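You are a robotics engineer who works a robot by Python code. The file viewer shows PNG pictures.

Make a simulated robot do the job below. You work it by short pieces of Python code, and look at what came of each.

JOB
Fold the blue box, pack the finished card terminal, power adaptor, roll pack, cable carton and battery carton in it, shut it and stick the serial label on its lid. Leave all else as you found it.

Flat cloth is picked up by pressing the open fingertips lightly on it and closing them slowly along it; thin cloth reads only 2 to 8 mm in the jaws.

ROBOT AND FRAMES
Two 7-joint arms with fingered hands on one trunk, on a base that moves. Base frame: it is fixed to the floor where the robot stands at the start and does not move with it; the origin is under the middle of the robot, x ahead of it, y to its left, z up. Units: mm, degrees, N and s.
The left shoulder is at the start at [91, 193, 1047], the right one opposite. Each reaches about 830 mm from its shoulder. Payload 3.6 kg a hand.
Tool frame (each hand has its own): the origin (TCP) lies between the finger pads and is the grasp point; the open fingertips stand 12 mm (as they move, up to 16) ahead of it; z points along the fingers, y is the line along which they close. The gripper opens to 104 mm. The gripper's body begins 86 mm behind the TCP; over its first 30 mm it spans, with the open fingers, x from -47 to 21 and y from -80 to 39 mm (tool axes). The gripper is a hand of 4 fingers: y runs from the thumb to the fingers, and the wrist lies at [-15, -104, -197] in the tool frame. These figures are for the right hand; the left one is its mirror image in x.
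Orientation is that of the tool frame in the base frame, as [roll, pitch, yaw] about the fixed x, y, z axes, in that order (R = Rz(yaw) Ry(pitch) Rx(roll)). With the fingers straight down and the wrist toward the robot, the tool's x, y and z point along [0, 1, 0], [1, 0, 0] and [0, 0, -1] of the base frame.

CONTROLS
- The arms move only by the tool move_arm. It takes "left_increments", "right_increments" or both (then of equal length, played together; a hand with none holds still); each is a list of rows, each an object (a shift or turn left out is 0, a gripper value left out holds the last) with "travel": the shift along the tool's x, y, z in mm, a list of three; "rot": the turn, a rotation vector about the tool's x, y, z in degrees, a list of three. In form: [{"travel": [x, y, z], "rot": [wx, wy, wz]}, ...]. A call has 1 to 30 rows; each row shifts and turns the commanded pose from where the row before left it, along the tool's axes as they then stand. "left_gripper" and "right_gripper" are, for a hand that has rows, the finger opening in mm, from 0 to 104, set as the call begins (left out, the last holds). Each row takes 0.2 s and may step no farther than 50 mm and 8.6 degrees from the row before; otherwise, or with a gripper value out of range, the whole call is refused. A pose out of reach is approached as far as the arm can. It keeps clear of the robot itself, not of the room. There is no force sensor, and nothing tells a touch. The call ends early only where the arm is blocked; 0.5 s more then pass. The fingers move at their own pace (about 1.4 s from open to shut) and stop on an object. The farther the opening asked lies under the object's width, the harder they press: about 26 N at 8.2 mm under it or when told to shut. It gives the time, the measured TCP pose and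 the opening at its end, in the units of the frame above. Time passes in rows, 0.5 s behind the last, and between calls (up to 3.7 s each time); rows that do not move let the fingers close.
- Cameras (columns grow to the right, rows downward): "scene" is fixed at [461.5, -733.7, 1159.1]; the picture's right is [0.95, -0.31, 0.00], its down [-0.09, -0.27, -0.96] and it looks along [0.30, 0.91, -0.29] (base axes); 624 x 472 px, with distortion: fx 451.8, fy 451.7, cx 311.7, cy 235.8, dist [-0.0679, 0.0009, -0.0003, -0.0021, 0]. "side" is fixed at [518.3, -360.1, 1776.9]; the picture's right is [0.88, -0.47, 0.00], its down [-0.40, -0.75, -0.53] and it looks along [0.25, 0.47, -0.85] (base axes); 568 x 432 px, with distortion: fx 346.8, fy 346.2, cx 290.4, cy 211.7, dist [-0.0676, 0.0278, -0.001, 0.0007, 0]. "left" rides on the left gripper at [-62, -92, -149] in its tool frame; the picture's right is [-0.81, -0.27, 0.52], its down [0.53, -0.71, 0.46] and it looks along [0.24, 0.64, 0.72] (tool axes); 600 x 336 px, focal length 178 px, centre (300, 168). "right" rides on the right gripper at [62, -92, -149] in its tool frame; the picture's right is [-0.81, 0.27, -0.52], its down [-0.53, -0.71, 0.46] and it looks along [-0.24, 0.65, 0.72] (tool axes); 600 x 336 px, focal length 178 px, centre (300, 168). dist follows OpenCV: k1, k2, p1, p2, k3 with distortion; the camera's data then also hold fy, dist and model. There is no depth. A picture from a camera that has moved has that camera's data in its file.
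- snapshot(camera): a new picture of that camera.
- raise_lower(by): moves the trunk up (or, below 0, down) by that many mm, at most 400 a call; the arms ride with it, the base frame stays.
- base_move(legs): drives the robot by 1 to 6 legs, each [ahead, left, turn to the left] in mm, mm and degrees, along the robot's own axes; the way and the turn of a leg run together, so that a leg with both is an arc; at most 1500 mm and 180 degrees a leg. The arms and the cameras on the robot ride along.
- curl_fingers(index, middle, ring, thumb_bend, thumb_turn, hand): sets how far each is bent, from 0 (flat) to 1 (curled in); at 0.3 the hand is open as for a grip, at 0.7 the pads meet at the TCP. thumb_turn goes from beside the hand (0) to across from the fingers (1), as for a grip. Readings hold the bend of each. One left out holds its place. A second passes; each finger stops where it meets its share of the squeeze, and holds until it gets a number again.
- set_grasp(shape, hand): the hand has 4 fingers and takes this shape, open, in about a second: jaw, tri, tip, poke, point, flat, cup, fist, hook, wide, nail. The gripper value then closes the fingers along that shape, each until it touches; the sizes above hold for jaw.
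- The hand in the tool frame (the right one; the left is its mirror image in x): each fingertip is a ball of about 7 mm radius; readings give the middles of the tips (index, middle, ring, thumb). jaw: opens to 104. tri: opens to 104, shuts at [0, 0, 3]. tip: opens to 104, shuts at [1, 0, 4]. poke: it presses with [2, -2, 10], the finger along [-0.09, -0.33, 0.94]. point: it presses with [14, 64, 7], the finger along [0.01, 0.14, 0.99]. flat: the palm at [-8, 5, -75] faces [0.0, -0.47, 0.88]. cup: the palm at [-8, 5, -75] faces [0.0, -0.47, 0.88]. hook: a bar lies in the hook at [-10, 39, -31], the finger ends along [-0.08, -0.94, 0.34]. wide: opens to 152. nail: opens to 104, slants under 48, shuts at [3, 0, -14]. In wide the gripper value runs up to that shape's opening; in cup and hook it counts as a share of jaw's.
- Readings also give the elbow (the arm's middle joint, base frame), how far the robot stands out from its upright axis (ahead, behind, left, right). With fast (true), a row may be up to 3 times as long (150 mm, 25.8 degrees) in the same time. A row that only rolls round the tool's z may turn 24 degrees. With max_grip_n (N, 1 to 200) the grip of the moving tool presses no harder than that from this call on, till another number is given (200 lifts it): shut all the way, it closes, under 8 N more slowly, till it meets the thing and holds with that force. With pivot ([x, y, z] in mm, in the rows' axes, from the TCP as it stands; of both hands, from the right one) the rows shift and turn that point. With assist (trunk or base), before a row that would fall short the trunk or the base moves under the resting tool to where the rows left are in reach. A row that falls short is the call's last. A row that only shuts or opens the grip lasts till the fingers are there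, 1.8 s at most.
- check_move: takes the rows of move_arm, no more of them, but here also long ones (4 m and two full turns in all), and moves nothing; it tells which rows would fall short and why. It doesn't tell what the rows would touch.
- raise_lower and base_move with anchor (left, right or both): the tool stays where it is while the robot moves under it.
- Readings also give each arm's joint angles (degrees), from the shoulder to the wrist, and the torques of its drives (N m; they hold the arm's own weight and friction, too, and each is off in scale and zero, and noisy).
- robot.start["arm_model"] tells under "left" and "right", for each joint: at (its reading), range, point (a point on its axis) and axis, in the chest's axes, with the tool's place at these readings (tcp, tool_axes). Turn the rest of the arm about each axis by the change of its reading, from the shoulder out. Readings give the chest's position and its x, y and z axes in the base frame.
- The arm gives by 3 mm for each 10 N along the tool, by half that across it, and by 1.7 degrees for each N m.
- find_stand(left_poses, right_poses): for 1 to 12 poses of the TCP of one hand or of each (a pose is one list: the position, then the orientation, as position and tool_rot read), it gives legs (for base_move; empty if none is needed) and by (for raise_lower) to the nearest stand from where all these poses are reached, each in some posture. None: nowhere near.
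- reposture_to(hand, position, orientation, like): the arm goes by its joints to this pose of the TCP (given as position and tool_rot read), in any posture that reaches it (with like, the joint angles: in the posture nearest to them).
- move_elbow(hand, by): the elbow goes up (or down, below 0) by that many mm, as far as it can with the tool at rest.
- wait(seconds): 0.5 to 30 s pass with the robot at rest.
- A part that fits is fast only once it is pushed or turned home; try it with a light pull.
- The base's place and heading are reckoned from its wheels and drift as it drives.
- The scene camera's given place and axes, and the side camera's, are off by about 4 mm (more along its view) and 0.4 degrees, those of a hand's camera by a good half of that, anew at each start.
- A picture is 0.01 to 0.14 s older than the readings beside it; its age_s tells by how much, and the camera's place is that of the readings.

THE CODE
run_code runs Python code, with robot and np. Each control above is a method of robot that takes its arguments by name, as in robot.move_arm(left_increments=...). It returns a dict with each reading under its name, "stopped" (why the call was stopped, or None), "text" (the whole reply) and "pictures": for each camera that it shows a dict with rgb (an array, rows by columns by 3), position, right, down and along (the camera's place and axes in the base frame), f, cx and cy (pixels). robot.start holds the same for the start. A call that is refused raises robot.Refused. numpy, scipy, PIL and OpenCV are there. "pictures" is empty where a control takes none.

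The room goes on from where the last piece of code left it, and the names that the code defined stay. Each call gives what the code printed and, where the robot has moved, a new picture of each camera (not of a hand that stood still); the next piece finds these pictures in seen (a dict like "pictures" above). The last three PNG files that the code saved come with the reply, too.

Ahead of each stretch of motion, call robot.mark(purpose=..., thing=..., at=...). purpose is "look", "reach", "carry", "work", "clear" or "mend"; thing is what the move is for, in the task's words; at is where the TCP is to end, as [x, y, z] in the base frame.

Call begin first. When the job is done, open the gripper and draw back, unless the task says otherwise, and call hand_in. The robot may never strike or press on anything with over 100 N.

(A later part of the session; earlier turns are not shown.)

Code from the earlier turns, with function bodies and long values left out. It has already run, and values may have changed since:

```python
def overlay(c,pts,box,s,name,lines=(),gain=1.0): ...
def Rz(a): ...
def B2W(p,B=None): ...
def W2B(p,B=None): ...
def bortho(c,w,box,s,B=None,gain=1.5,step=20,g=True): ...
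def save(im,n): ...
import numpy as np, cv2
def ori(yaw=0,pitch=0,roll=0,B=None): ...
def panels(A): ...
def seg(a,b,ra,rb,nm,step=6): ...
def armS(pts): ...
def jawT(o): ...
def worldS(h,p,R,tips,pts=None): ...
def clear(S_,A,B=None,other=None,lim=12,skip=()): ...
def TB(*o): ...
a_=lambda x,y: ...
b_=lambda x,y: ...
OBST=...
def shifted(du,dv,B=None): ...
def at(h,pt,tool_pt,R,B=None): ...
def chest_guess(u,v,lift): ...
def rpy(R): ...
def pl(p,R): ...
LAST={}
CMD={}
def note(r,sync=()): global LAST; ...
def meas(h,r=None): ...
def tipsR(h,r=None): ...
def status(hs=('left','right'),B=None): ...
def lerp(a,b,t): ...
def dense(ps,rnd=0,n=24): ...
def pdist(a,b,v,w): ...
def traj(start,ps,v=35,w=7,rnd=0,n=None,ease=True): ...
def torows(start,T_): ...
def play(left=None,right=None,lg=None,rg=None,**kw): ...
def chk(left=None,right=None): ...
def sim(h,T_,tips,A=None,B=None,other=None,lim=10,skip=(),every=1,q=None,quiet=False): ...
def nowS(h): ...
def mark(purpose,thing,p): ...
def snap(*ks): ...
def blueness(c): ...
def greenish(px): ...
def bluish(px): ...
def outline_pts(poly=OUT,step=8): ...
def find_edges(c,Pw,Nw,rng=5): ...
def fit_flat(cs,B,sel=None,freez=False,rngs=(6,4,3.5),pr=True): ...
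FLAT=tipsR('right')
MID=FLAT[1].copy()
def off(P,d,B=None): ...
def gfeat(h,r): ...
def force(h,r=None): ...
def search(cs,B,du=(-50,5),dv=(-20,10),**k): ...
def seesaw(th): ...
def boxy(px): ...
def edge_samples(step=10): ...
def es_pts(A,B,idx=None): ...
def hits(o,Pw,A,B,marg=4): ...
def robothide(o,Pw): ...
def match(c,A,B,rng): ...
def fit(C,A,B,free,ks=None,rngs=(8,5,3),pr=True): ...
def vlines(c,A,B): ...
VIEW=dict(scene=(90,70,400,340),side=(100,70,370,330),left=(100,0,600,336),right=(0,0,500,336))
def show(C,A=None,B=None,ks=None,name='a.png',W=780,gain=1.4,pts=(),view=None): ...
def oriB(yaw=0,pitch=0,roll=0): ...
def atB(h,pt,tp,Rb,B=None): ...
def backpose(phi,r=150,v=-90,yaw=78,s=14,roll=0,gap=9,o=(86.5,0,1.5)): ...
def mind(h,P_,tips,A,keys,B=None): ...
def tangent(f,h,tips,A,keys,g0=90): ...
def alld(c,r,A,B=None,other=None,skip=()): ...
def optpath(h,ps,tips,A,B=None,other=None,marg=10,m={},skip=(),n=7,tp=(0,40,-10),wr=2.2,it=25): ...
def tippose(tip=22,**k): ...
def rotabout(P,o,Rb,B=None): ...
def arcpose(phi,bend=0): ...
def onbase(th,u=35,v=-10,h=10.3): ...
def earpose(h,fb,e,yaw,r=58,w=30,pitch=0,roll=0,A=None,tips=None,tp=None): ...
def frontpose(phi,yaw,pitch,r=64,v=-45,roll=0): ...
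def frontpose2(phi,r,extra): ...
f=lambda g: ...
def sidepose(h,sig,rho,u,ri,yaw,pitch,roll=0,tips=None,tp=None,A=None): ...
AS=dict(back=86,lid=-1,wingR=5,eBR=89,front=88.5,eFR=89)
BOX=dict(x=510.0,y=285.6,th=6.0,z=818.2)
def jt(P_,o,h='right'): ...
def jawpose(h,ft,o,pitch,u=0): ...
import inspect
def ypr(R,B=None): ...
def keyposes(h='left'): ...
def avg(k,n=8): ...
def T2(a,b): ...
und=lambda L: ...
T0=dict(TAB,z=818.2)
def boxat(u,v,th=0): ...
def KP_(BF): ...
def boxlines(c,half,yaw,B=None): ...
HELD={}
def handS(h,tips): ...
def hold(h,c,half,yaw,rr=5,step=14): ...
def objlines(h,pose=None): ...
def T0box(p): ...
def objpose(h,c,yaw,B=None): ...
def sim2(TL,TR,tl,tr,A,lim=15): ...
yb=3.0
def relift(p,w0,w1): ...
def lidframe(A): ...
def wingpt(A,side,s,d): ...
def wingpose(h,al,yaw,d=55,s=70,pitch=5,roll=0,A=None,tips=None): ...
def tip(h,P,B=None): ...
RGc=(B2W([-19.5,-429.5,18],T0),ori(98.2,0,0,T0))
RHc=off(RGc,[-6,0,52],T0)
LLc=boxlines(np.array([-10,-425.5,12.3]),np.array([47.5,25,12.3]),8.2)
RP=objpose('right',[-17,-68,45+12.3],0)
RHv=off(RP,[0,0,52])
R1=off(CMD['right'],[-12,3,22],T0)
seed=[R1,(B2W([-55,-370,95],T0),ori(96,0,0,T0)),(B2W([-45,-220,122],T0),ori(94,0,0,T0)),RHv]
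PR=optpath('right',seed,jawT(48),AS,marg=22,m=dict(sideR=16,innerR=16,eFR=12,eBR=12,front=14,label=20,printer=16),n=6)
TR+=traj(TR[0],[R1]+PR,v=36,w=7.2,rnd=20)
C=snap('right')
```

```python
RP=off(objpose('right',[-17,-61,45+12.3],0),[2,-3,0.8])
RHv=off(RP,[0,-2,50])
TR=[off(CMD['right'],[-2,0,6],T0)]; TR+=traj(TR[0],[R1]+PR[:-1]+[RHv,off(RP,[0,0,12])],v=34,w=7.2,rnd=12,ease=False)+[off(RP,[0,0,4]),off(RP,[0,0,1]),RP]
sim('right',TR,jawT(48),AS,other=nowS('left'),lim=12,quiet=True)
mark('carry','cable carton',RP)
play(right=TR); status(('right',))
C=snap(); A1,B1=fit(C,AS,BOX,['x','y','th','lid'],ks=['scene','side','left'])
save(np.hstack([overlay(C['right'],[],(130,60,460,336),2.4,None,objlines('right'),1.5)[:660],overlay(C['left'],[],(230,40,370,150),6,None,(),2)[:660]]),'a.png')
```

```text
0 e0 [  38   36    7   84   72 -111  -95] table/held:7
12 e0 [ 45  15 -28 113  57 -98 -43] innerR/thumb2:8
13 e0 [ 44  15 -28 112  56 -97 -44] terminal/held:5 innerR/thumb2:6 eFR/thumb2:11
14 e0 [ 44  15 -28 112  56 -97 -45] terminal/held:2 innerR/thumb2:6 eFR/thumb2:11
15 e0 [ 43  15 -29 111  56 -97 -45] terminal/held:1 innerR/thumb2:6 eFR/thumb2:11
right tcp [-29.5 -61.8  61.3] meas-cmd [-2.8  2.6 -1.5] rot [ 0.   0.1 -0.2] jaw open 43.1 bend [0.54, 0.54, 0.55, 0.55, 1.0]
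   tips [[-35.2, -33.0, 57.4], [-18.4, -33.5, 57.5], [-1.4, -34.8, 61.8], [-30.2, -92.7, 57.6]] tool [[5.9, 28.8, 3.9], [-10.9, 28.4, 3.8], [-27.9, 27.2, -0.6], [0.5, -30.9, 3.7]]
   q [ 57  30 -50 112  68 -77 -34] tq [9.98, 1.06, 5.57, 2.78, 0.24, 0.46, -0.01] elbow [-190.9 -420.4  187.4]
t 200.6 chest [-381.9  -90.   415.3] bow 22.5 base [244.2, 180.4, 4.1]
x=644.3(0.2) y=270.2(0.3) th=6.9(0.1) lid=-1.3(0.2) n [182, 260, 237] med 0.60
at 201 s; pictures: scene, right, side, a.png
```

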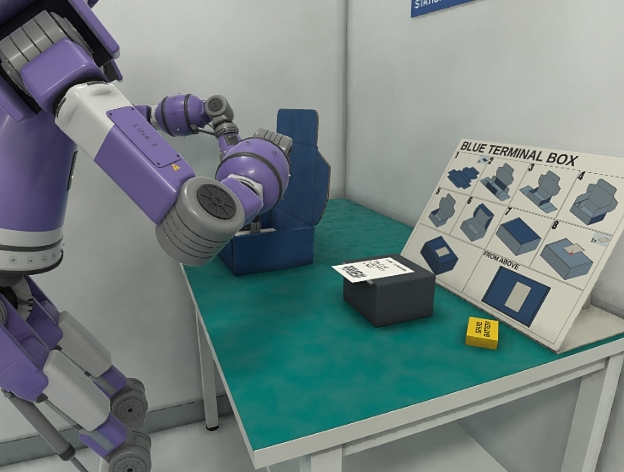

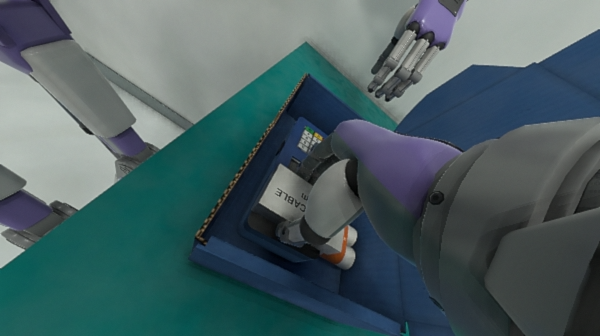

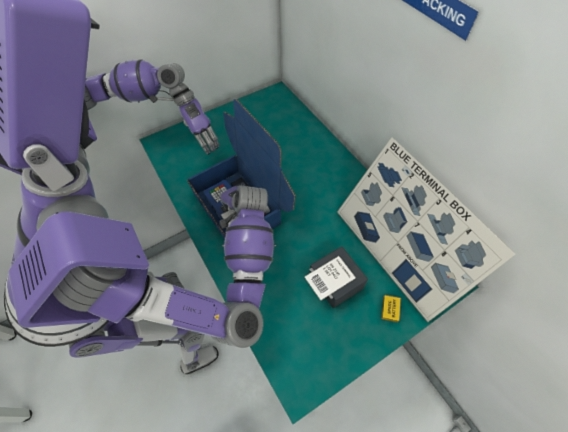

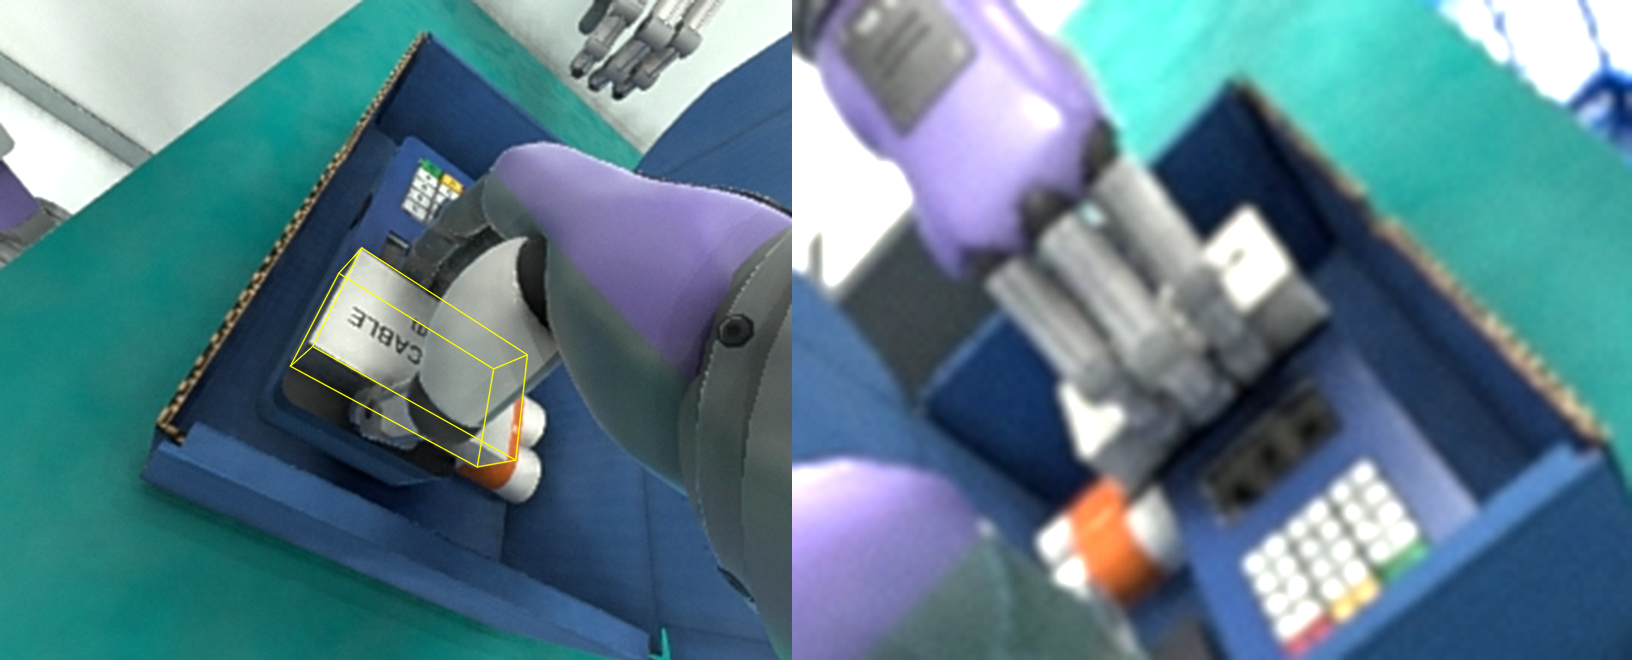

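```python
HELD['right']=None
OBST['cable']=(tuple(T0box([-18,-61,57])),(47.5,25,12.3),yb)
OBST['battery']=((194.4,-559.5,7.5),(23,33,9.3),-44.5)
ctr=np.array([194.4,-560,0.]); lat=Rz(45.5)@np.array([0,1,0.])
Gm=ctr+lat*6+[0,0,15.5]
RGb=(B2W(Gm+[2.5,-2.5,1.3],T0),ori(45.5,0,-14,T0)); RHb=off(RGb,[-14,8,52],T0)
sim('right',[RHb,lerp(RHb,RGb,.5),RGb],jawT(86),AS,lim=25)
R1=off(CMD['right'],[0,2,50])
seed=[R1,(B2W([-20,-250,120],T0),ori(80,0,-4,T0)),(B2W([80,-450,120],T0),ori(60,0,-9,T0)),(B2W([150,-530,100],T0),ori(50,0,-13,T0)),RHb]
PR=optpath('right',seed,jawT(86),AS,marg=22,m=dict(sideR=16,innerR=16,eFR=12,eBR=12,front=14),n=7)
TRa=[CMD['right']]*4+traj(CMD['right'],[R1],n=2,ease=False)
TRb=traj(R1,PR,v=44,w=7,rnd=20)
for p in TRb: print(np.round(W2B(p[0],T0)),ypr(p[1],T0))
sim('right',TRb,jawT(86),AS,other=nowS('left'),lim=18); chk(None,TRa+TRb+[RGb])
```

```text
0 e0 [ 65  41  -6  51  64 -71 -74] 
1 e0 [ 68  39  -7  42  64 -68 -80] battery/index3:17
2 e0 [ 74  36 -11  26  67 -63 -89] table/index3:5 battery/middle3:9 stand/ring3:12
[ -32. -114.  113.] [91.  0. -1.]
[ -23. -154.  114.] [87.  0. -2.]
[ -12. -193.  115.] [83.  1. -4.]
[  -0. -231.  116.] [79.  1. -6.]
[  15. -269.  117.] [76.  1. -7.]
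[  31. -306.  118.] [72.  1. -8.]
[  51. -341.  119.] [68.  2. -9.]
[  73. -375.  120.] [ 64.   2. -10.]
[  95. -408.  119.] [ 61.   2. -11.]
[ 118. -442.  117.] [ 57.   2. -12.]
[ 140. -475.  110.] [ 53.   2. -12.]
[ 159. -508.   97.] [ 50.   1. -13.]
[ 173. -539.   76.] [ 47.   0. -14.]
[ 179. -550.   69.] [ 45.   0. -14.]
0 e0 [  48   16  -25  117   61 -102  -39] 
1 e0 [  45   21  -20  119   62 -101  -40] 
2 e0 [ 43  25 -15 119  64 -99 -42] 
3 e0 [ 41  28  -9 118  65 -98 -44] 
4 e0 [ 40  31  -4 116  66 -97 -47] 
5 e0 [ 39  33   0 112  67 -95 -50] 
6 e0 [ 40  34   2 107  67 -94 -52] 
7 e0 [ 42  36   4 101  67 -92 -55] 
8 e0 [ 45  37   4  94  66 -89 -58] 
9 e0 [ 49  39   3  87  65 -87 -60] 
10 e0 [ 53  40   2  78  64 -83 -64] 
11 e0 [ 57  40   0  68  63 -79 -67] printer/index3:17
12 e0 [ 62  40  -3  56  62 -74 -72] 
13 e0 [ 65  40  -5  51  63 -72 -74] 
right check: every row is in reach
right fingertips at the last pose, as now bent (base frame): [[898.0, -216.0, 828.0], [911.0, -226.0, 832.0], [922.0, -237.0, 840.0], [863.0, -264.0, 830.0]]
at 201 s; pictures: scene, side
```

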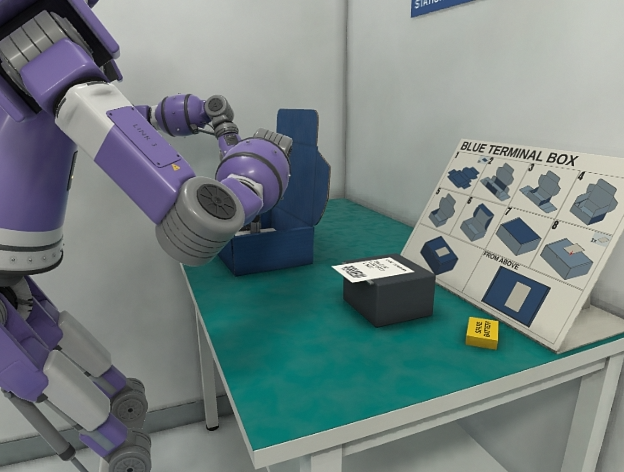

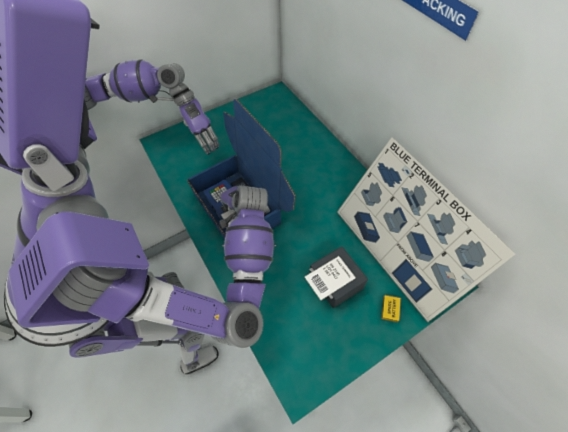

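```python
mark('clear','cable carton',R1)
play(right=TRa,rg=60)
mark('reach','battery carton',RGb)
play(right=TRb,rg=87); status(('right',),B=T0)
C=snap(); A1,B1=fit(C,AS,BOX,['x','y','th','lid'],ks=['scene','side','left'])
save(np.hstack([bortho(C['right'],18.5,(140,250,-620,-500),6,T0,1.0,step=10),overlay(C['side'],[],(180,150,300,260),6,None,(),2)[:660]]),'a.png')
```

```text
right tcp [ 177.  -550.3   66.1] meas-cmd [-1.6  0.  -2.7] rot [0.1 0.1 0.2] jaw open 86.9 bend [0.37, 0.36, 0.36, 0.37, 0.98]
   tips [[208.7, -511.2, 60.6], [221.2, -521.2, 64.1], [232.7, -532.2, 71.6], [141.5, -587.0, 63.6]] tool [[5.8, 50.1, 4.2], [-10.5, 51.7, 4.6], [-27.8, 51.8, 1.2], [0.4, -51.1, 2.5]]
   q [ 67  48 -25  52  79 -64 -71] tq [11.72, 8.49, 4.98, 3.32, 0.35, 0.34, 0.01] elbow [-192.6 -510.9  269.3]
t 206.3 chest [-382.   -90.   415.3] bow 22.5 base [244.2, 180.4, 4.1]
x=644.2(0.2) y=269.9(0.3) th=6.8(0.1) lid=-1.3(0.1) n [209, 410, 261] med 0.71
at 206 s; pictures: scene, right, side, a.png
```

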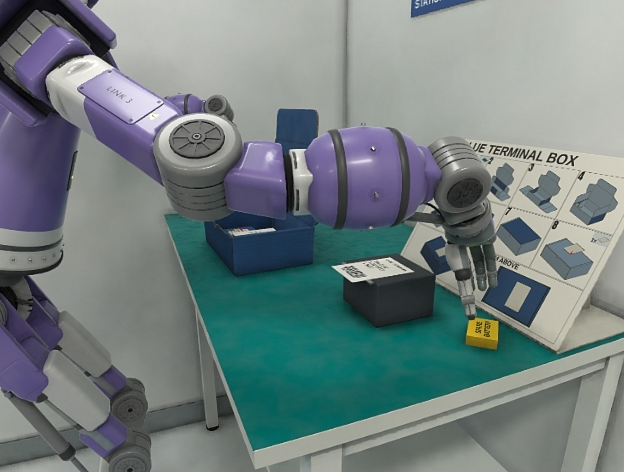

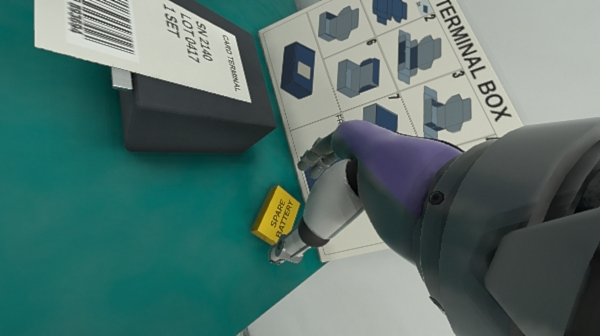

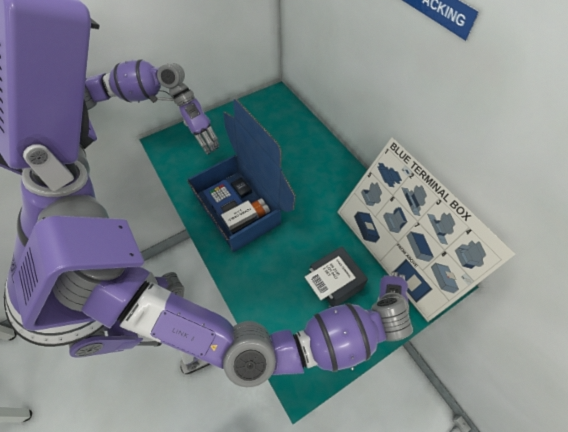

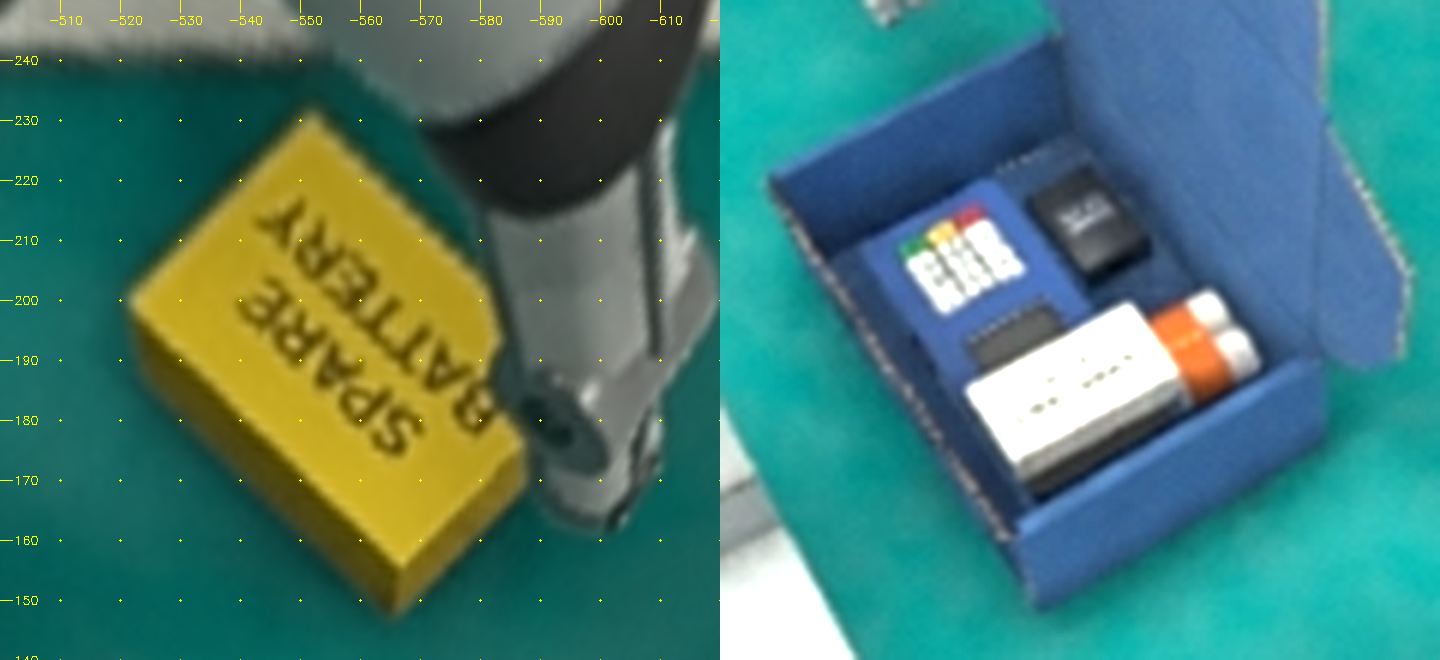

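```python
ctr=np.array([194,-559.3,0.]); Gm=ctr+lat*6+[0,0,15.7]
RGb=(B2W(Gm+[2.2,-1.2,1.8],T0),ori(46,0,-14,T0))
TR=traj(CMD['right'],[off(RGb,[-2,1,30],T0),off(RGb,[0,0,10],T0)],n=3,ease=False)+[off(RGb,[0,0,3]),RGb]
mark('reach','battery carton',RGb)
play(right=TR); status(('right',),B=T0)
dev=W2B(meas('right')[0],T0)-Gm; print(dev)
if np.abs(dev).max()<4:
    play(right=[CMD['right']]*3,rg=0); status(('right',),B=T0)
hold('right',np.array([194,-559.3,9.3]),(32,22,9.3),46); OBST.pop('battery',None)
C=snap('right','scene'); save(np.hstack([overlay(C['right'],[],(200,100,400,300),4,None,objlines('right'),1.2),overlay(C['scene'],[],(440,280,520,360),10,None,(),1.2)]),'a.png')
```

```text
right tcp [ 188.9 -553.6   16.2] meas-cmd [-3.   2.7 -1.3] rot [ 0.1  0.1 -0.3] jaw open 86.9 bend [0.37, 0.36, 0.36, 0.37, 0.98]
   tips [[220.6, -514.5, 10.7], [233.1, -524.5, 14.3], [244.6, -535.6, 21.7], [153.4, -590.3, 13.7]] tool [[5.8, 50.1, 4.2], [-10.5, 51.7, 4.6], [-27.8, 51.8, 1.2], [0.4, -51.1, 2.5]]
   q [ 72  41 -25  33  79 -60 -84] tq [12.54, 7.55, 3.8, 2.91, 0.47, 0.21, 0.13] elbow [-160.2 -478.   271.5]
t 207.7 chest [-381.8  -90.   415.3] bow 22.5 base [244.2, 180.4, 4.1]
[-0.8  1.5  0.5]
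right tcp [ 188.6 -553.9   16.5] meas-cmd [-3.3  2.4 -1. ] rot [-0.1 -0.1 -0.3] jaw open 57.3 bend [0.48, 0.48, 0.52, 0.48, 0.99]
   tips [[209.9, -526.0, 11.1], [222.7, -536.9, 16.4], [230.1, -550.3, 23.3], [161.9, -581.4, 13.2]] tool [[5.4, 34.9, 4.2], [-12.2, 36.0, 3.2], [-28.0, 31.6, 0.0], [0.7, -38.3, 3.2]]
   q [ 72  41 -25  33  79 -60 -84] tq [12.29, 6.75, 3.11, 2.67, 0.5, 0.12, -0.01] elbow [-162.  -479.6  267.5]
t 209.8 chest [-382.   -89.9  415.3] bow 22.5 base [244.2, 180.4, 4.1]
at 210 s; pictures: scene, right, side, a.png
```

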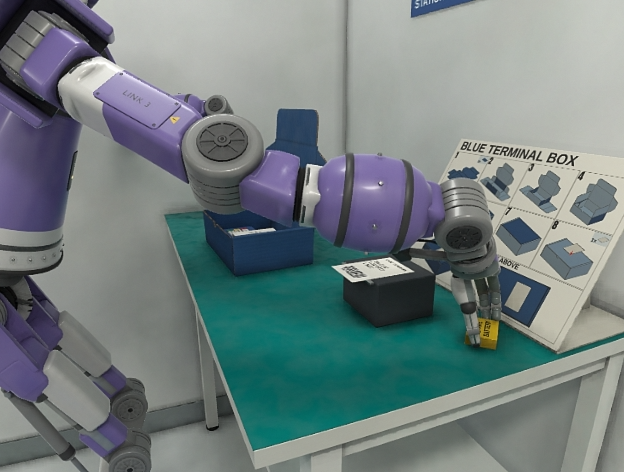

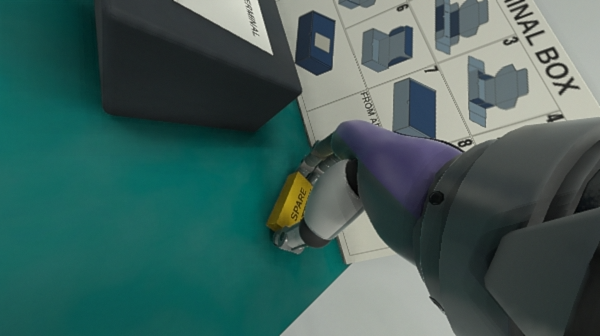

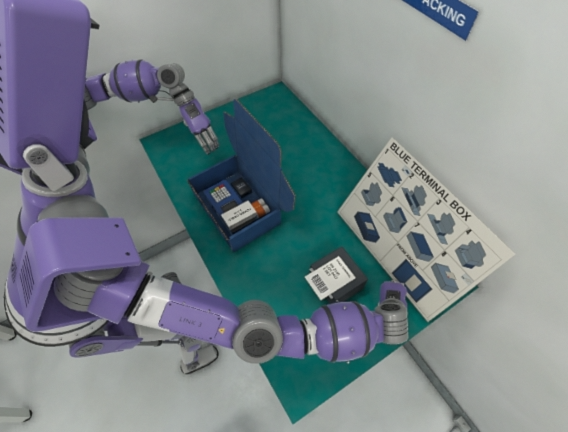

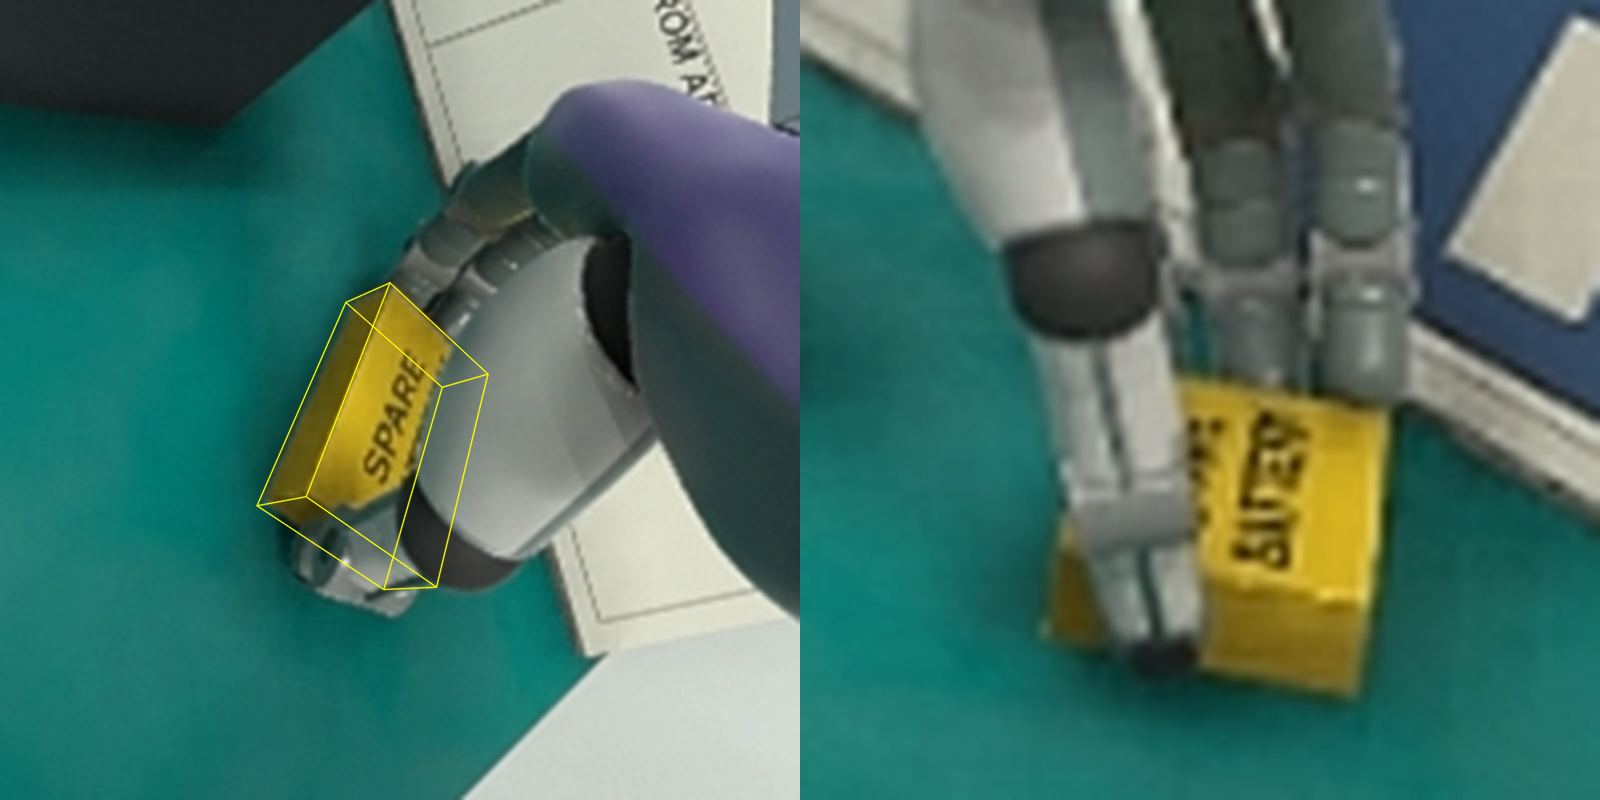

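```python
RP=objpose('right',[52,48,27+9.3],90); print(W2B(RP[0]),ypr(RP[1]))
sim('right',[off(RP,[0,0,z]) for z in(70,35,0)],jawT(72),AS,lim=16)
RHv=off(RP,[-3,0,66])
R1=off(CMD['right'],[-10,6,50],T0)
seed=[R1,(B2W([130,-500,115],T0),ori(52,0,-14,T0)),(B2W([30,-330,128],T0),ori(68,0,-14,T0)),(B2W([5,-150,125],T0),ori(84,0,-14,T0)),RHv]
PR=optpath('right',seed,jawT(60),AS,marg=22,m=dict(sideR=17,innerR=17,eFR=12,eBR=12,lid=14,back=14,wingR=22),n=8)
TR=[off(CMD['right'],[0,0,8],T0)]; TR+=traj(TR[0],[R1]+PR,v=42,w=7.2,rnd=20)
for p in TR: print(np.round(W2B(p[0],T0)),ypr(p[1],T0))
LW=off(wingpose('left',-12,92)[0],[0,6,0])
PL=optpath('left',[CMD['left'],(B2W([70,275,125]),ori(-91,3,3)),LW],jawT(72),AS,marg=22,m=dict(wallL=18),n=4)
TL=traj(CMD['left'],PL,n=12,rnd=15)
sim2(TL,TR,jawT(72),jawT(60),AS,18); chk(TL,TR)
```

```text
[44.4 48.1 43.5] [ 90.   0. -14.]
0 e0 [ 55  -1 -37 102  40 -91 -45] lid/ring3:14
1 e0 [ 52   0 -38  99  39 -86 -48] lid/ring3:11 back/ring3:11 innerL/middle2:15
2 e0 [ 49   1 -39  96  38 -81 -51] adaptor/held:-0 innerL/middle1:9 back/ring3:9 terminal/index2:10 eBL/middle1:14 lid/ring2:15 sideL/middle1:16
[ 192. -556.   26.] [ 46.  -0. -14.]
[ 187. -554.   45.] [ 46.  -0. -14.]
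[ 173. -539.   78.] [ 47.  -0. -14.]
[ 154. -513.  101.] [ 50.  -1. -14.]
[ 133. -483.  118.] [ 53.  -2. -14.]
[ 111. -450.  125.] [ 56.  -2. -15.]
[  89. -417.  128.] [ 59.  -2. -15.]
[  69. -382.  128.] [ 61.  -1. -15.]
[  50. -347.  127.] [ 64.  -1. -15.]
[  33. -311.  125.] [ 67.  -1. -16.]
[  21. -273.  123.] [ 69.  -1. -16.]
[  12. -234.  121.] [ 72.  -0. -16.]
[  10. -194.  119.] [ 76.  -0. -16.]
[  10. -154.  117.] [ 79.  -0. -15.]
[  12. -114.  116.] [ 82.  -0. -15.]
[ 15. -74. 114.] [ 85.  -0. -15.]
[ 19. -35. 112.] [ 88.  -0. -15.]
[ 23.   5. 110.] [ 92.  -0. -14.]
[ 25.  19. 110.] [ 93.   0. -14.]
0 L e0  | R e0 table/held:9
3 L e0  | R e0 printer/index3:16
13 L e0  | R e0 sideR/held:17 innerR/held:17
18 L e0  | R e0 lid/ring3:17
left check: every row is in reach
left fingertips at the last pose, as now bent (base frame): [[738.0, 521.0, 936.0], [755.0, 522.0, 936.0], [771.0, 523.0, 939.0], [736.0, 608.0, 929.0]]
right check: every row is in reach
right fingertips at the last pose, as now bent (base frame): [[668.0, 358.0, 921.0], [685.0, 361.0, 925.0], [700.0, 359.0, 933.0], [681.0, 286.0, 923.0]]
at 210 s; pictures: scene, side
```

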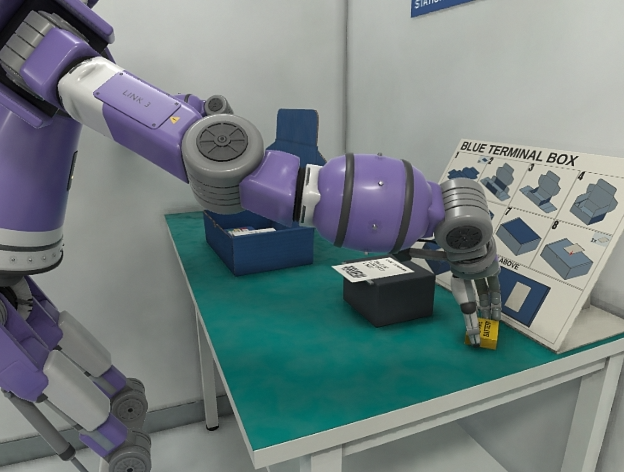

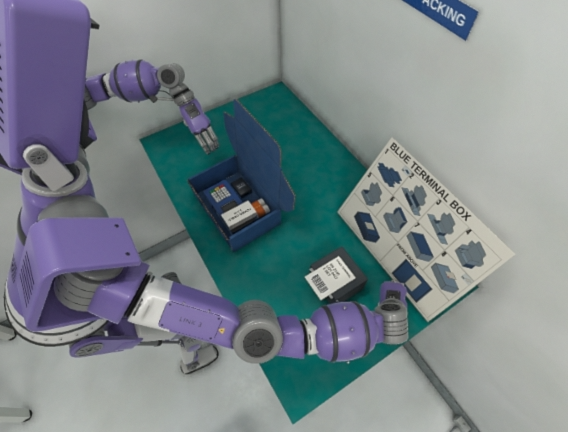

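```python
mark('carry','battery carton',RHv)
play(right=TR[:3]); status(('right',),B=T0)
C=snap('right'); i0=overlay(C['right'],[],(200,100,400,300),3.3,None,objlines('right'),1.2)
if LAST['right_opening']>52:
    play(left=TL,right=TR[3:]); status()
C=snap(); A1,B1=fit(C,AS,BOX,['x','y','th','lid'],ks=['scene','side'])
save(np.hstack([i0[:660],overlay(C['right'],[],(130,60,460,336),2.4,None,objlines('right'),1.8)[:660]]),'a.png')
save(bortho(C['right'],27,(-110,110,-150,150),3,BOX,1.8),'b.png')
```

```text
right tcp [ 171.5 -533.6   77.3] meas-cmd [-1.6  4.9 -0.7] rot [-0.1  0.  -0.1] jaw open 57.3 bend [0.48, 0.48, 0.52, 0.48, 1.0]
   tips [[192.1, -505.2, 71.6], [205.2, -515.8, 76.9], [213.1, -529.5, 84.1], [146.3, -561.6, 74.7]] tool [[5.4, 34.9, 4.2], [-12.2, 36.0, 3.2], [-28.6, 31.2, -0.1], [0.2, -37.6, 3.0]]
   q [ 65  50 -26  58  80 -64 -67] tq [12.68, 7.53, 6.0, 2.07, 0.49, 0.22, -0.03] elbow [-203.8 -516.3  269.3]
t 211.0 chest [-381.2  -91.8  416.3] bow 22.4 base [244.3, 180.4, 4.1]
left tcp [132.5 279.8 117.2] meas-cmd [-2.2  1.8 -3.1] rot [-0.   0.   0.3] jaw open 73.1 bend [0.42, 0.42, 0.42, 0.42, 0.99]
   tips [[125.2, 236.2, 116.8], [142.5, 236.0, 117.4], [157.9, 234.8, 119.6], [133.8, 324.1, 110.7]] tool [[6.0, 43.6, 4.2], [-11.3, 43.3, 3.6], [-26.7, 44.2, 1.5], [-0.0, -44.7, 2.6]]
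   q [ 76  46 -33  53  96 -99 -91] tq [15.33, 5.23, 5.74, 2.65, 0.95, 0.07, 0.24] elbow [-165.2  315.9  289.7]
right tcp [ 40.8  51.6 105.6] meas-cmd [-0.6  3.4 -3.9] rot [ 0.2  0.1 -0.2] jaw open 57.3 bend [0.48, 0.48, 0.52, 0.48, 1.0]
   tips [[36.8, 86.5, 100.3], [52.8, 87.4, 103.9], [68.2, 82.8, 112.1], [41.0, 14.0, 102.5]] tool [[5.4, 34.9, 4.2], [-10.9, 35.9, 4.6], [-27.9, 31.5, 0.4], [0.2, -37.6, 3.0]]
   q [ 68  12 -56 102  53 -75 -30] tq [11.68, -1.95, 5.81, 3.2, -0.12, 0.54, 0.07] elbow [-132.4 -326.8  200.2]
t 214.7 chest [-382.2  -91.1  414. ] bow 22.5 base [244.2, 180.3, 4.1]
x=645.3(0.3) y=270.0(0.6) th=6.9(0.1) lid=-0.6(0.2) n [257, 198] med 0.58
at 215 s; pictures: scene, right, left, side, a.png, b.png
```

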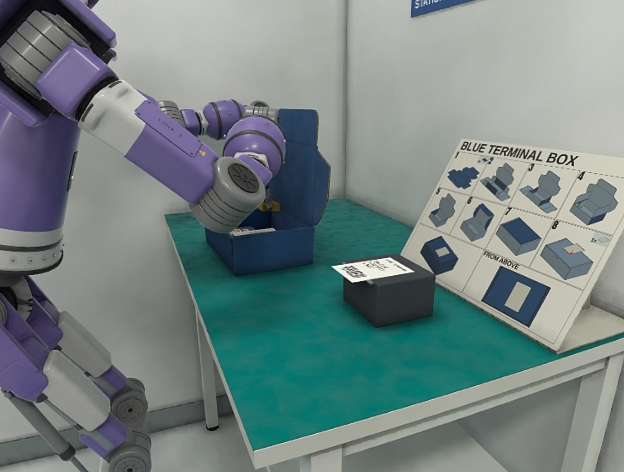

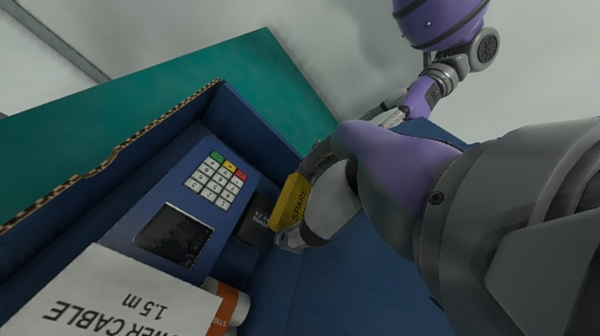

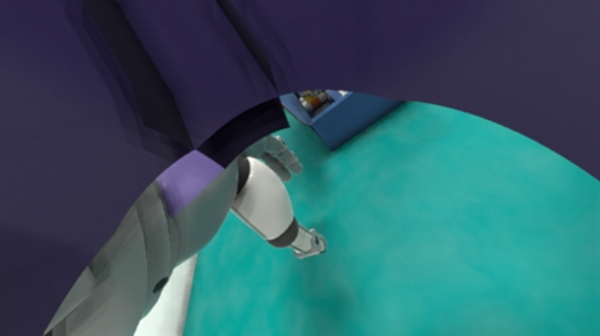

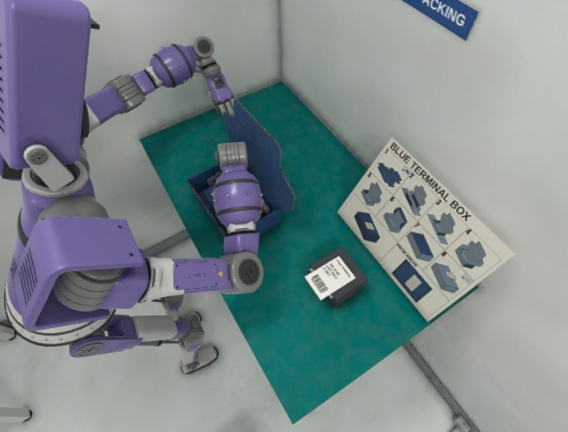

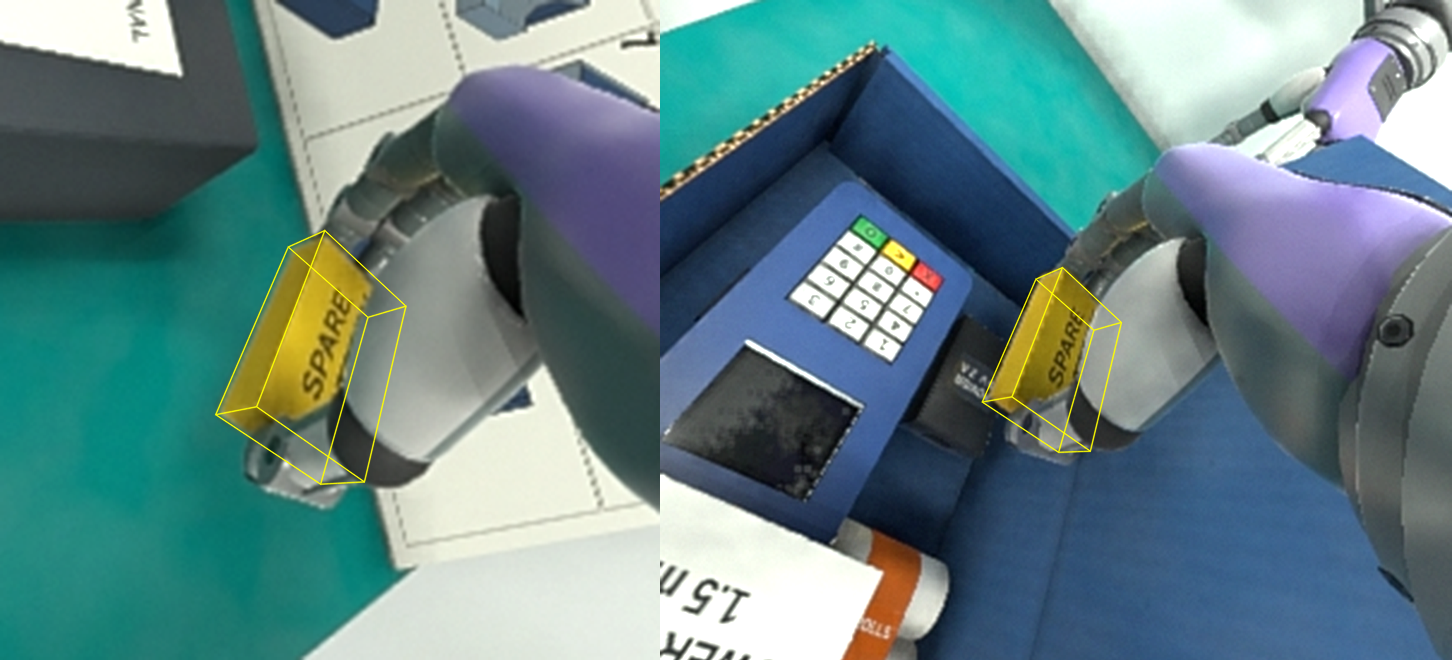

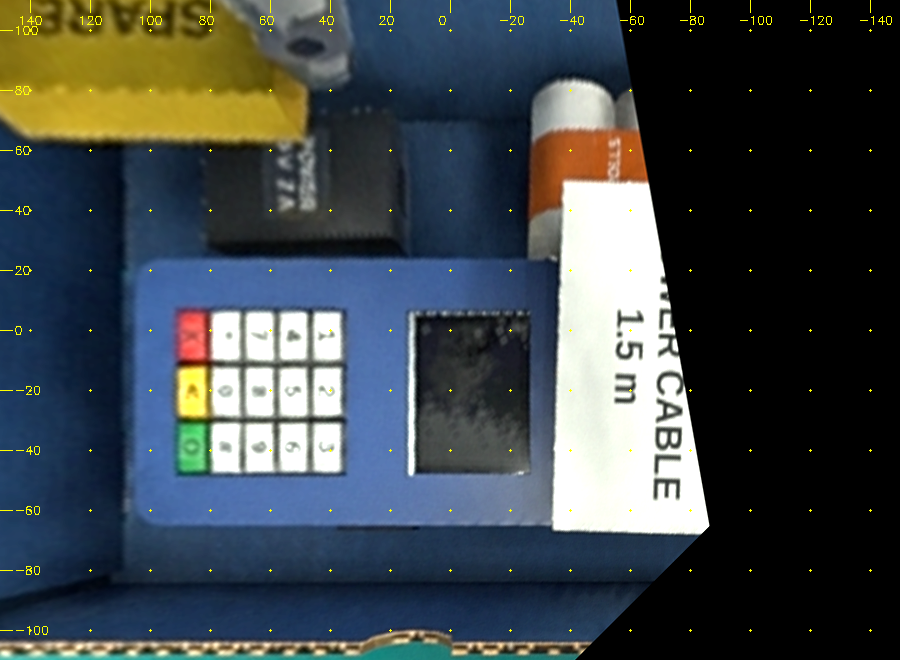

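```python
RP=(B2W([46.3,47,44.8]),ori(90,0,-14))
TR=traj(CMD['right'],[off(RP,[-1,0,40]),off(RP,[0,0,14])],n=3,ease=False)+[off(RP,[0,0,z]) for z in(5,1.5,0)]
mark('carry','battery carton',RP)
play(right=TR); status(('right',))
C=snap('right'); overlay(C['right'],[],(130,60,460,336),3,'a.png',objlines('right'),1.8)
```

```text
right tcp [44.7 48.5 44.8] meas-cmd [-1.6  1.5  0. ] rot [ 0.1 -0.1  0. ] jaw open 57.3 bend [0.48, 0.48, 0.52, 0.48, 1.0]
   tips [[40.5, 83.4, 39.5], [56.3, 83.4, 44.0], [71.9, 80.1, 51.4], [45.3, 10.9, 41.8]] tool [[5.4, 34.9, 4.2], [-11.0, 34.9, 3.7], [-27.9, 31.6, 0.3], [0.2, -37.6, 3.0]]
   q [ 63  12 -59  95  51 -67 -37] tq [9.91, -2.16, 4.32, 2.53, -0.19, -0.05, 0.11] elbow [-149.6 -323.1  181.5]
t 216.3 chest [-382.6  -91.2  414.1] bow 22.5 base [244.2, 180.4, 4.1]
at 216 s; pictures: scene, right, side, a.png
```

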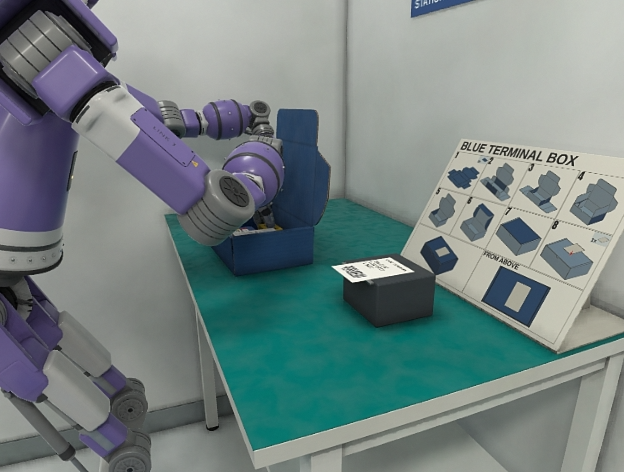

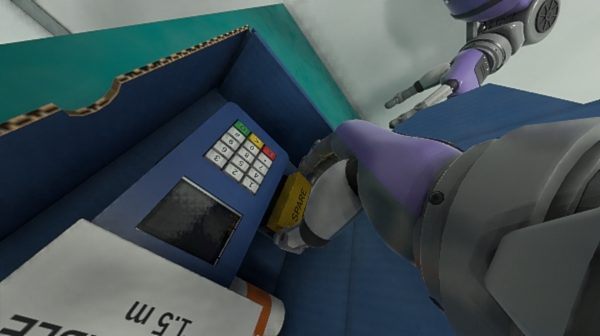

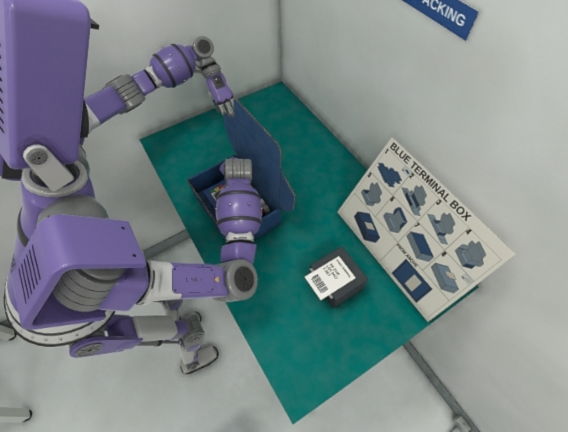

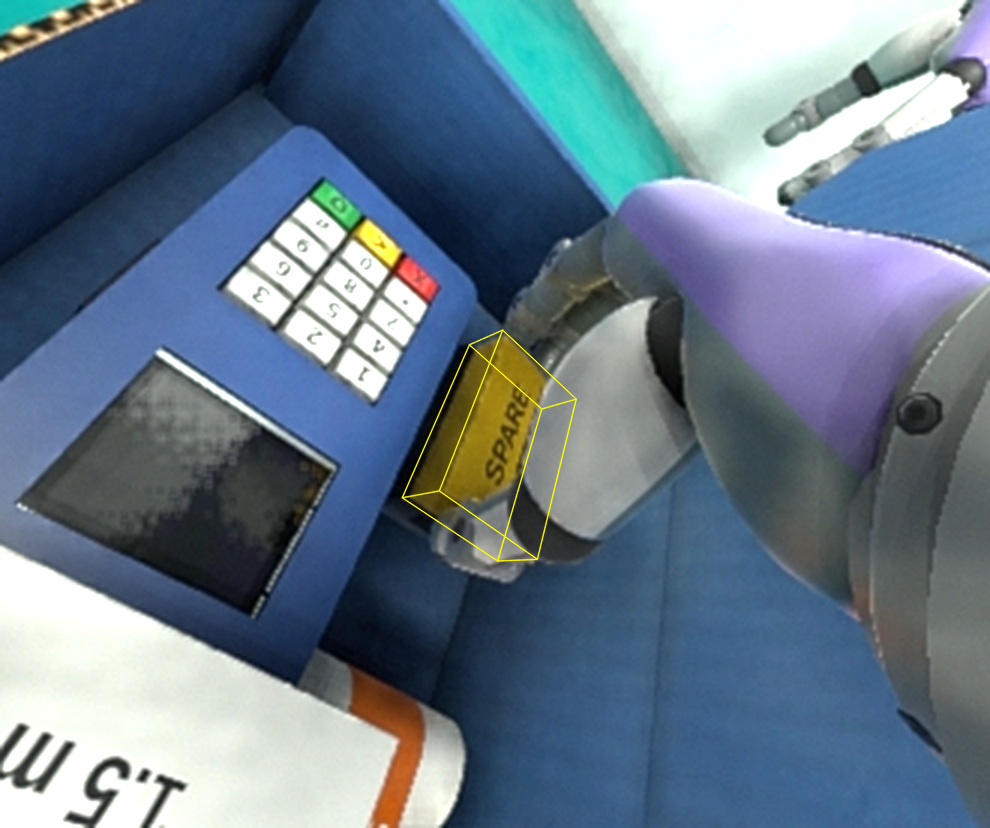

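```python
BOX.update(x=643.9,y=269.7,th=6.9); AS.update(back=86.6,lid=-1.2,front=88,wingL=2,wingR=5,tuck=1)
HELD['right']=None
OBST['battery']=(tuple(T0box([52,49,37])),(22,32,9.3),yb)
def tuckpt(A,r,v):
    o,es,en=lidframe(A); t=np.radians(A['tuck']); et=es*np.cos(t)+en*np.sin(t); n=es*np.sin(t)-en*np.cos(t)
    return o+es*168+et*r+[0,v,0],n
def tuckpose(h,tau,r,v,yaw,pitch,roll=0,A=None,tp=None):
    sg=1 if h=='left' else -1; A=dict(A or AS); A['tuck']=tau
    p,n=tuckpt(A,r,v); f=lambda g:at(h,p+n*g,MID if tp is None else tp,ori(-sg*yaw,pitch,-sg*roll))
    g,dd=tangent(f,h,FLAT,A,['tuck'],50)
    return f(g),A,dd
def lidpose(h,s,v,yaw,pitch,roll=0,A=None,inner=False):
    sg=1 if h=='left' else -1; A=dict(A or AS); o,es,en=lidframe(A); n=en if inner else -en
    f=lambda g:at(h,o+es*s+[0,v,0]+n*g,MID,ori(-sg*yaw,pitch,-sg*roll))
    g,dd=tangent(f,h,FLAT,A,['lid'],50)
    return f(g),A,dd
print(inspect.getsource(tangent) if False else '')
A_=dict(AS,wingL=93,tuck=100)
for yaw,pitch in((55,40),(45,42),(65,40)):
    P_,_,dd=lidpose('right',126,10,yaw,pitch,0,A_,True); print('sup',yaw,pitch,tip('right',P_),end=' '); sim('right',[P_],FLAT,A_,lim=30)
SUP=lidpose('right',126,10,55,40,0,A_,True)[0]
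SR=worldS('right',*SUP,FLAT)
q=None
for tau,r,v,yaw,pitch,roll in((-12,56,88,90,18,0),(0,56,88,90,18,0),(25,56,86,86,16,0),(50,56,80,80,14,0),(75,55,60,74,12,0),(100,54,35,68,12,0)):
    P_,Ak,dd=tuckpose('left',tau,r,v,yaw,pitch,roll,dict(AS,wingL=93)); print(tau,tip('left',P_),end=' '); q=sim('left',[P_],FLAT,Ak,other=SR,lim=25,q=q)
```

```text
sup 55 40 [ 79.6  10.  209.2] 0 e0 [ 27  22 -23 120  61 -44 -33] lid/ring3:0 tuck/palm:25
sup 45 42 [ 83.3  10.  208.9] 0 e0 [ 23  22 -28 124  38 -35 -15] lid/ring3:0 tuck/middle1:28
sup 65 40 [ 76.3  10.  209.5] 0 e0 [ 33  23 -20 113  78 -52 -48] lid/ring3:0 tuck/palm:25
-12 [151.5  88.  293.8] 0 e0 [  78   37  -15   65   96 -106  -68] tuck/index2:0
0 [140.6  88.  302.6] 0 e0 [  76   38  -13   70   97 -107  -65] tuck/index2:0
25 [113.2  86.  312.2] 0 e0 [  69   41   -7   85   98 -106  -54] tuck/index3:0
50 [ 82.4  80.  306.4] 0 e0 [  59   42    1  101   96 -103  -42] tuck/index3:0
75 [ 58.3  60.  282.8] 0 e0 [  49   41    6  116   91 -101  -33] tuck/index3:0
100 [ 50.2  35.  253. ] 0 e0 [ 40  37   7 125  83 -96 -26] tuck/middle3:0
at 216 s; pictures: none, as the robot has not moved
```

```python
mark('reach','blue box',CMD['left'])
note(robot.set_grasp(shape='flat',hand='left')); status(('left',))
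K=[wingpose('left',al,yaw,d,70) for al,yaw,d in((0,92,56),(25,89,56),(50,83,55),(75,75,55))]
TL=traj(CMD['left'],[k[0] for k in K],v=20,w=5,rnd=10)
SRn=nowS('right')
for k in K: print(tip('left',k[0]),clear(worldS('left',*k[0],FLAT),k[1],None,SRn,20),'|',clear(SRn,k[1],None,None,20,skip=[x for x in list(panels(AS))+list(OBST) if x!='wingL']))
mark('work','blue box',TL[-1])
play(left=TL,right=traj(CMD['right'],[off(CMD['right'],[0,0,-3])],n=2)); status()
C=snap(); A1,B1=fit(C,dict(AS,wingL=73),BOX,['x','y','th','back','lid','wingL'],ks=['scene','side','right'])
VIEW.update(scene=(150,70,460,340),side=(130,60,400,320),right=(0,0,600,336),left=(0,0,600,336))
show(C,A1,B1)
```

```text
left tcp [130.3 280.  117.4] meas-cmd [-2.7  1.9 -2.9] rot [-0.   0.   0.3] flat open 96.2 bend [0.04, 0.03, 0.03, 0.33, 0.12]
   tips [[116.8, 190.7, 145.4], [138.1, 178.7, 142.9], [159.5, 186.2, 146.5], [82.0, 232.8, 168.2]] tool [[11.1, 91.7, -20.1], [-10.5, 102.9, -16.6], [-31.7, 95.2, -20.9], [47.0, 52.7, -46.4]]
   q [ 76  46 -33  53  96 -99 -91] tq [15.76, 5.07, 5.9, 2.8, 1.1, 0.06, 0.31] elbow [-166.2  317.3  290.9]
t 217.2 chest [-382.5  -91.1  414. ] bow 22.5 base [244.2, 180.4, 4.1]
[126.8 177.  149.2] wingL/index3:0 | 
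[ 93.2 181.1 151.9] wingL/index3:0 | 
[ 62.5 165.4 154.4] wingL/index3:0 | 
[ 46.2 143.8 155.7] wingL/middle3:0 | 
left tcp [  7.9 243.5 125.2] meas-cmd [-1.4  1.9 -2.5] rot [-0.1  0.1  0.3] flat open 0.0 bend [0.0, 0.01, 0.0, 0.71, 0.0]
   tips [[20.0, 146.3, 163.0], [45.8, 146.6, 154.4], [63.9, 160.7, 157.3], [-18.4, 183.0, 176.6]] tool [[14.1, 99.9, -29.0], [-10.9, 105.7, -19.9], [-32.1, 97.1, -23.6], [41.4, 55.8, -46.6]]
   q [ 33  76 -17 106 111 -64 -62] tq [8.81, 9.54, 8.17, 2.19, 1.29, 0.33, 0.32] elbow [-318.6  401.7  327.9]
right tcp [44.3 49.7 43.7] meas-cmd [-1.1  3.   1.9] rot [ 0.2 -0.5  0. ] jaw open 57.0 bend [0.49, 0.49, 0.53, 0.48, 1.0]
   tips [[40.0, 84.6, 38.4], [56.7, 84.0, 42.4], [71.3, 80.5, 50.2], [45.6, 11.1, 40.1]] tool [[5.4, 34.9, 4.2], [-11.8, 34.2, 4.5], [-27.9, 30.7, 0.6], [-0.2, -38.7, 3.6]]
   q [ 63  12 -59  95  50 -66 -37] tq [8.42, -1.03, 3.17, 1.06, -0.07, -0.44, 0.13] elbow [-153.  -325.7  183.2]
t 219.6 chest [-382.   -91.8  415.1] bow 22.3 base [244.2, 180.4, 4.1]
x=641.9(0.2) y=274.8(0.7) th=7.9(0.1) back=98.6(0.8) lid=-19.0(1.4) wingL=87.9(2.3) n [177, 182, 99] med 1.02
at 220 s; pictures: scene, left, side, a.png
```

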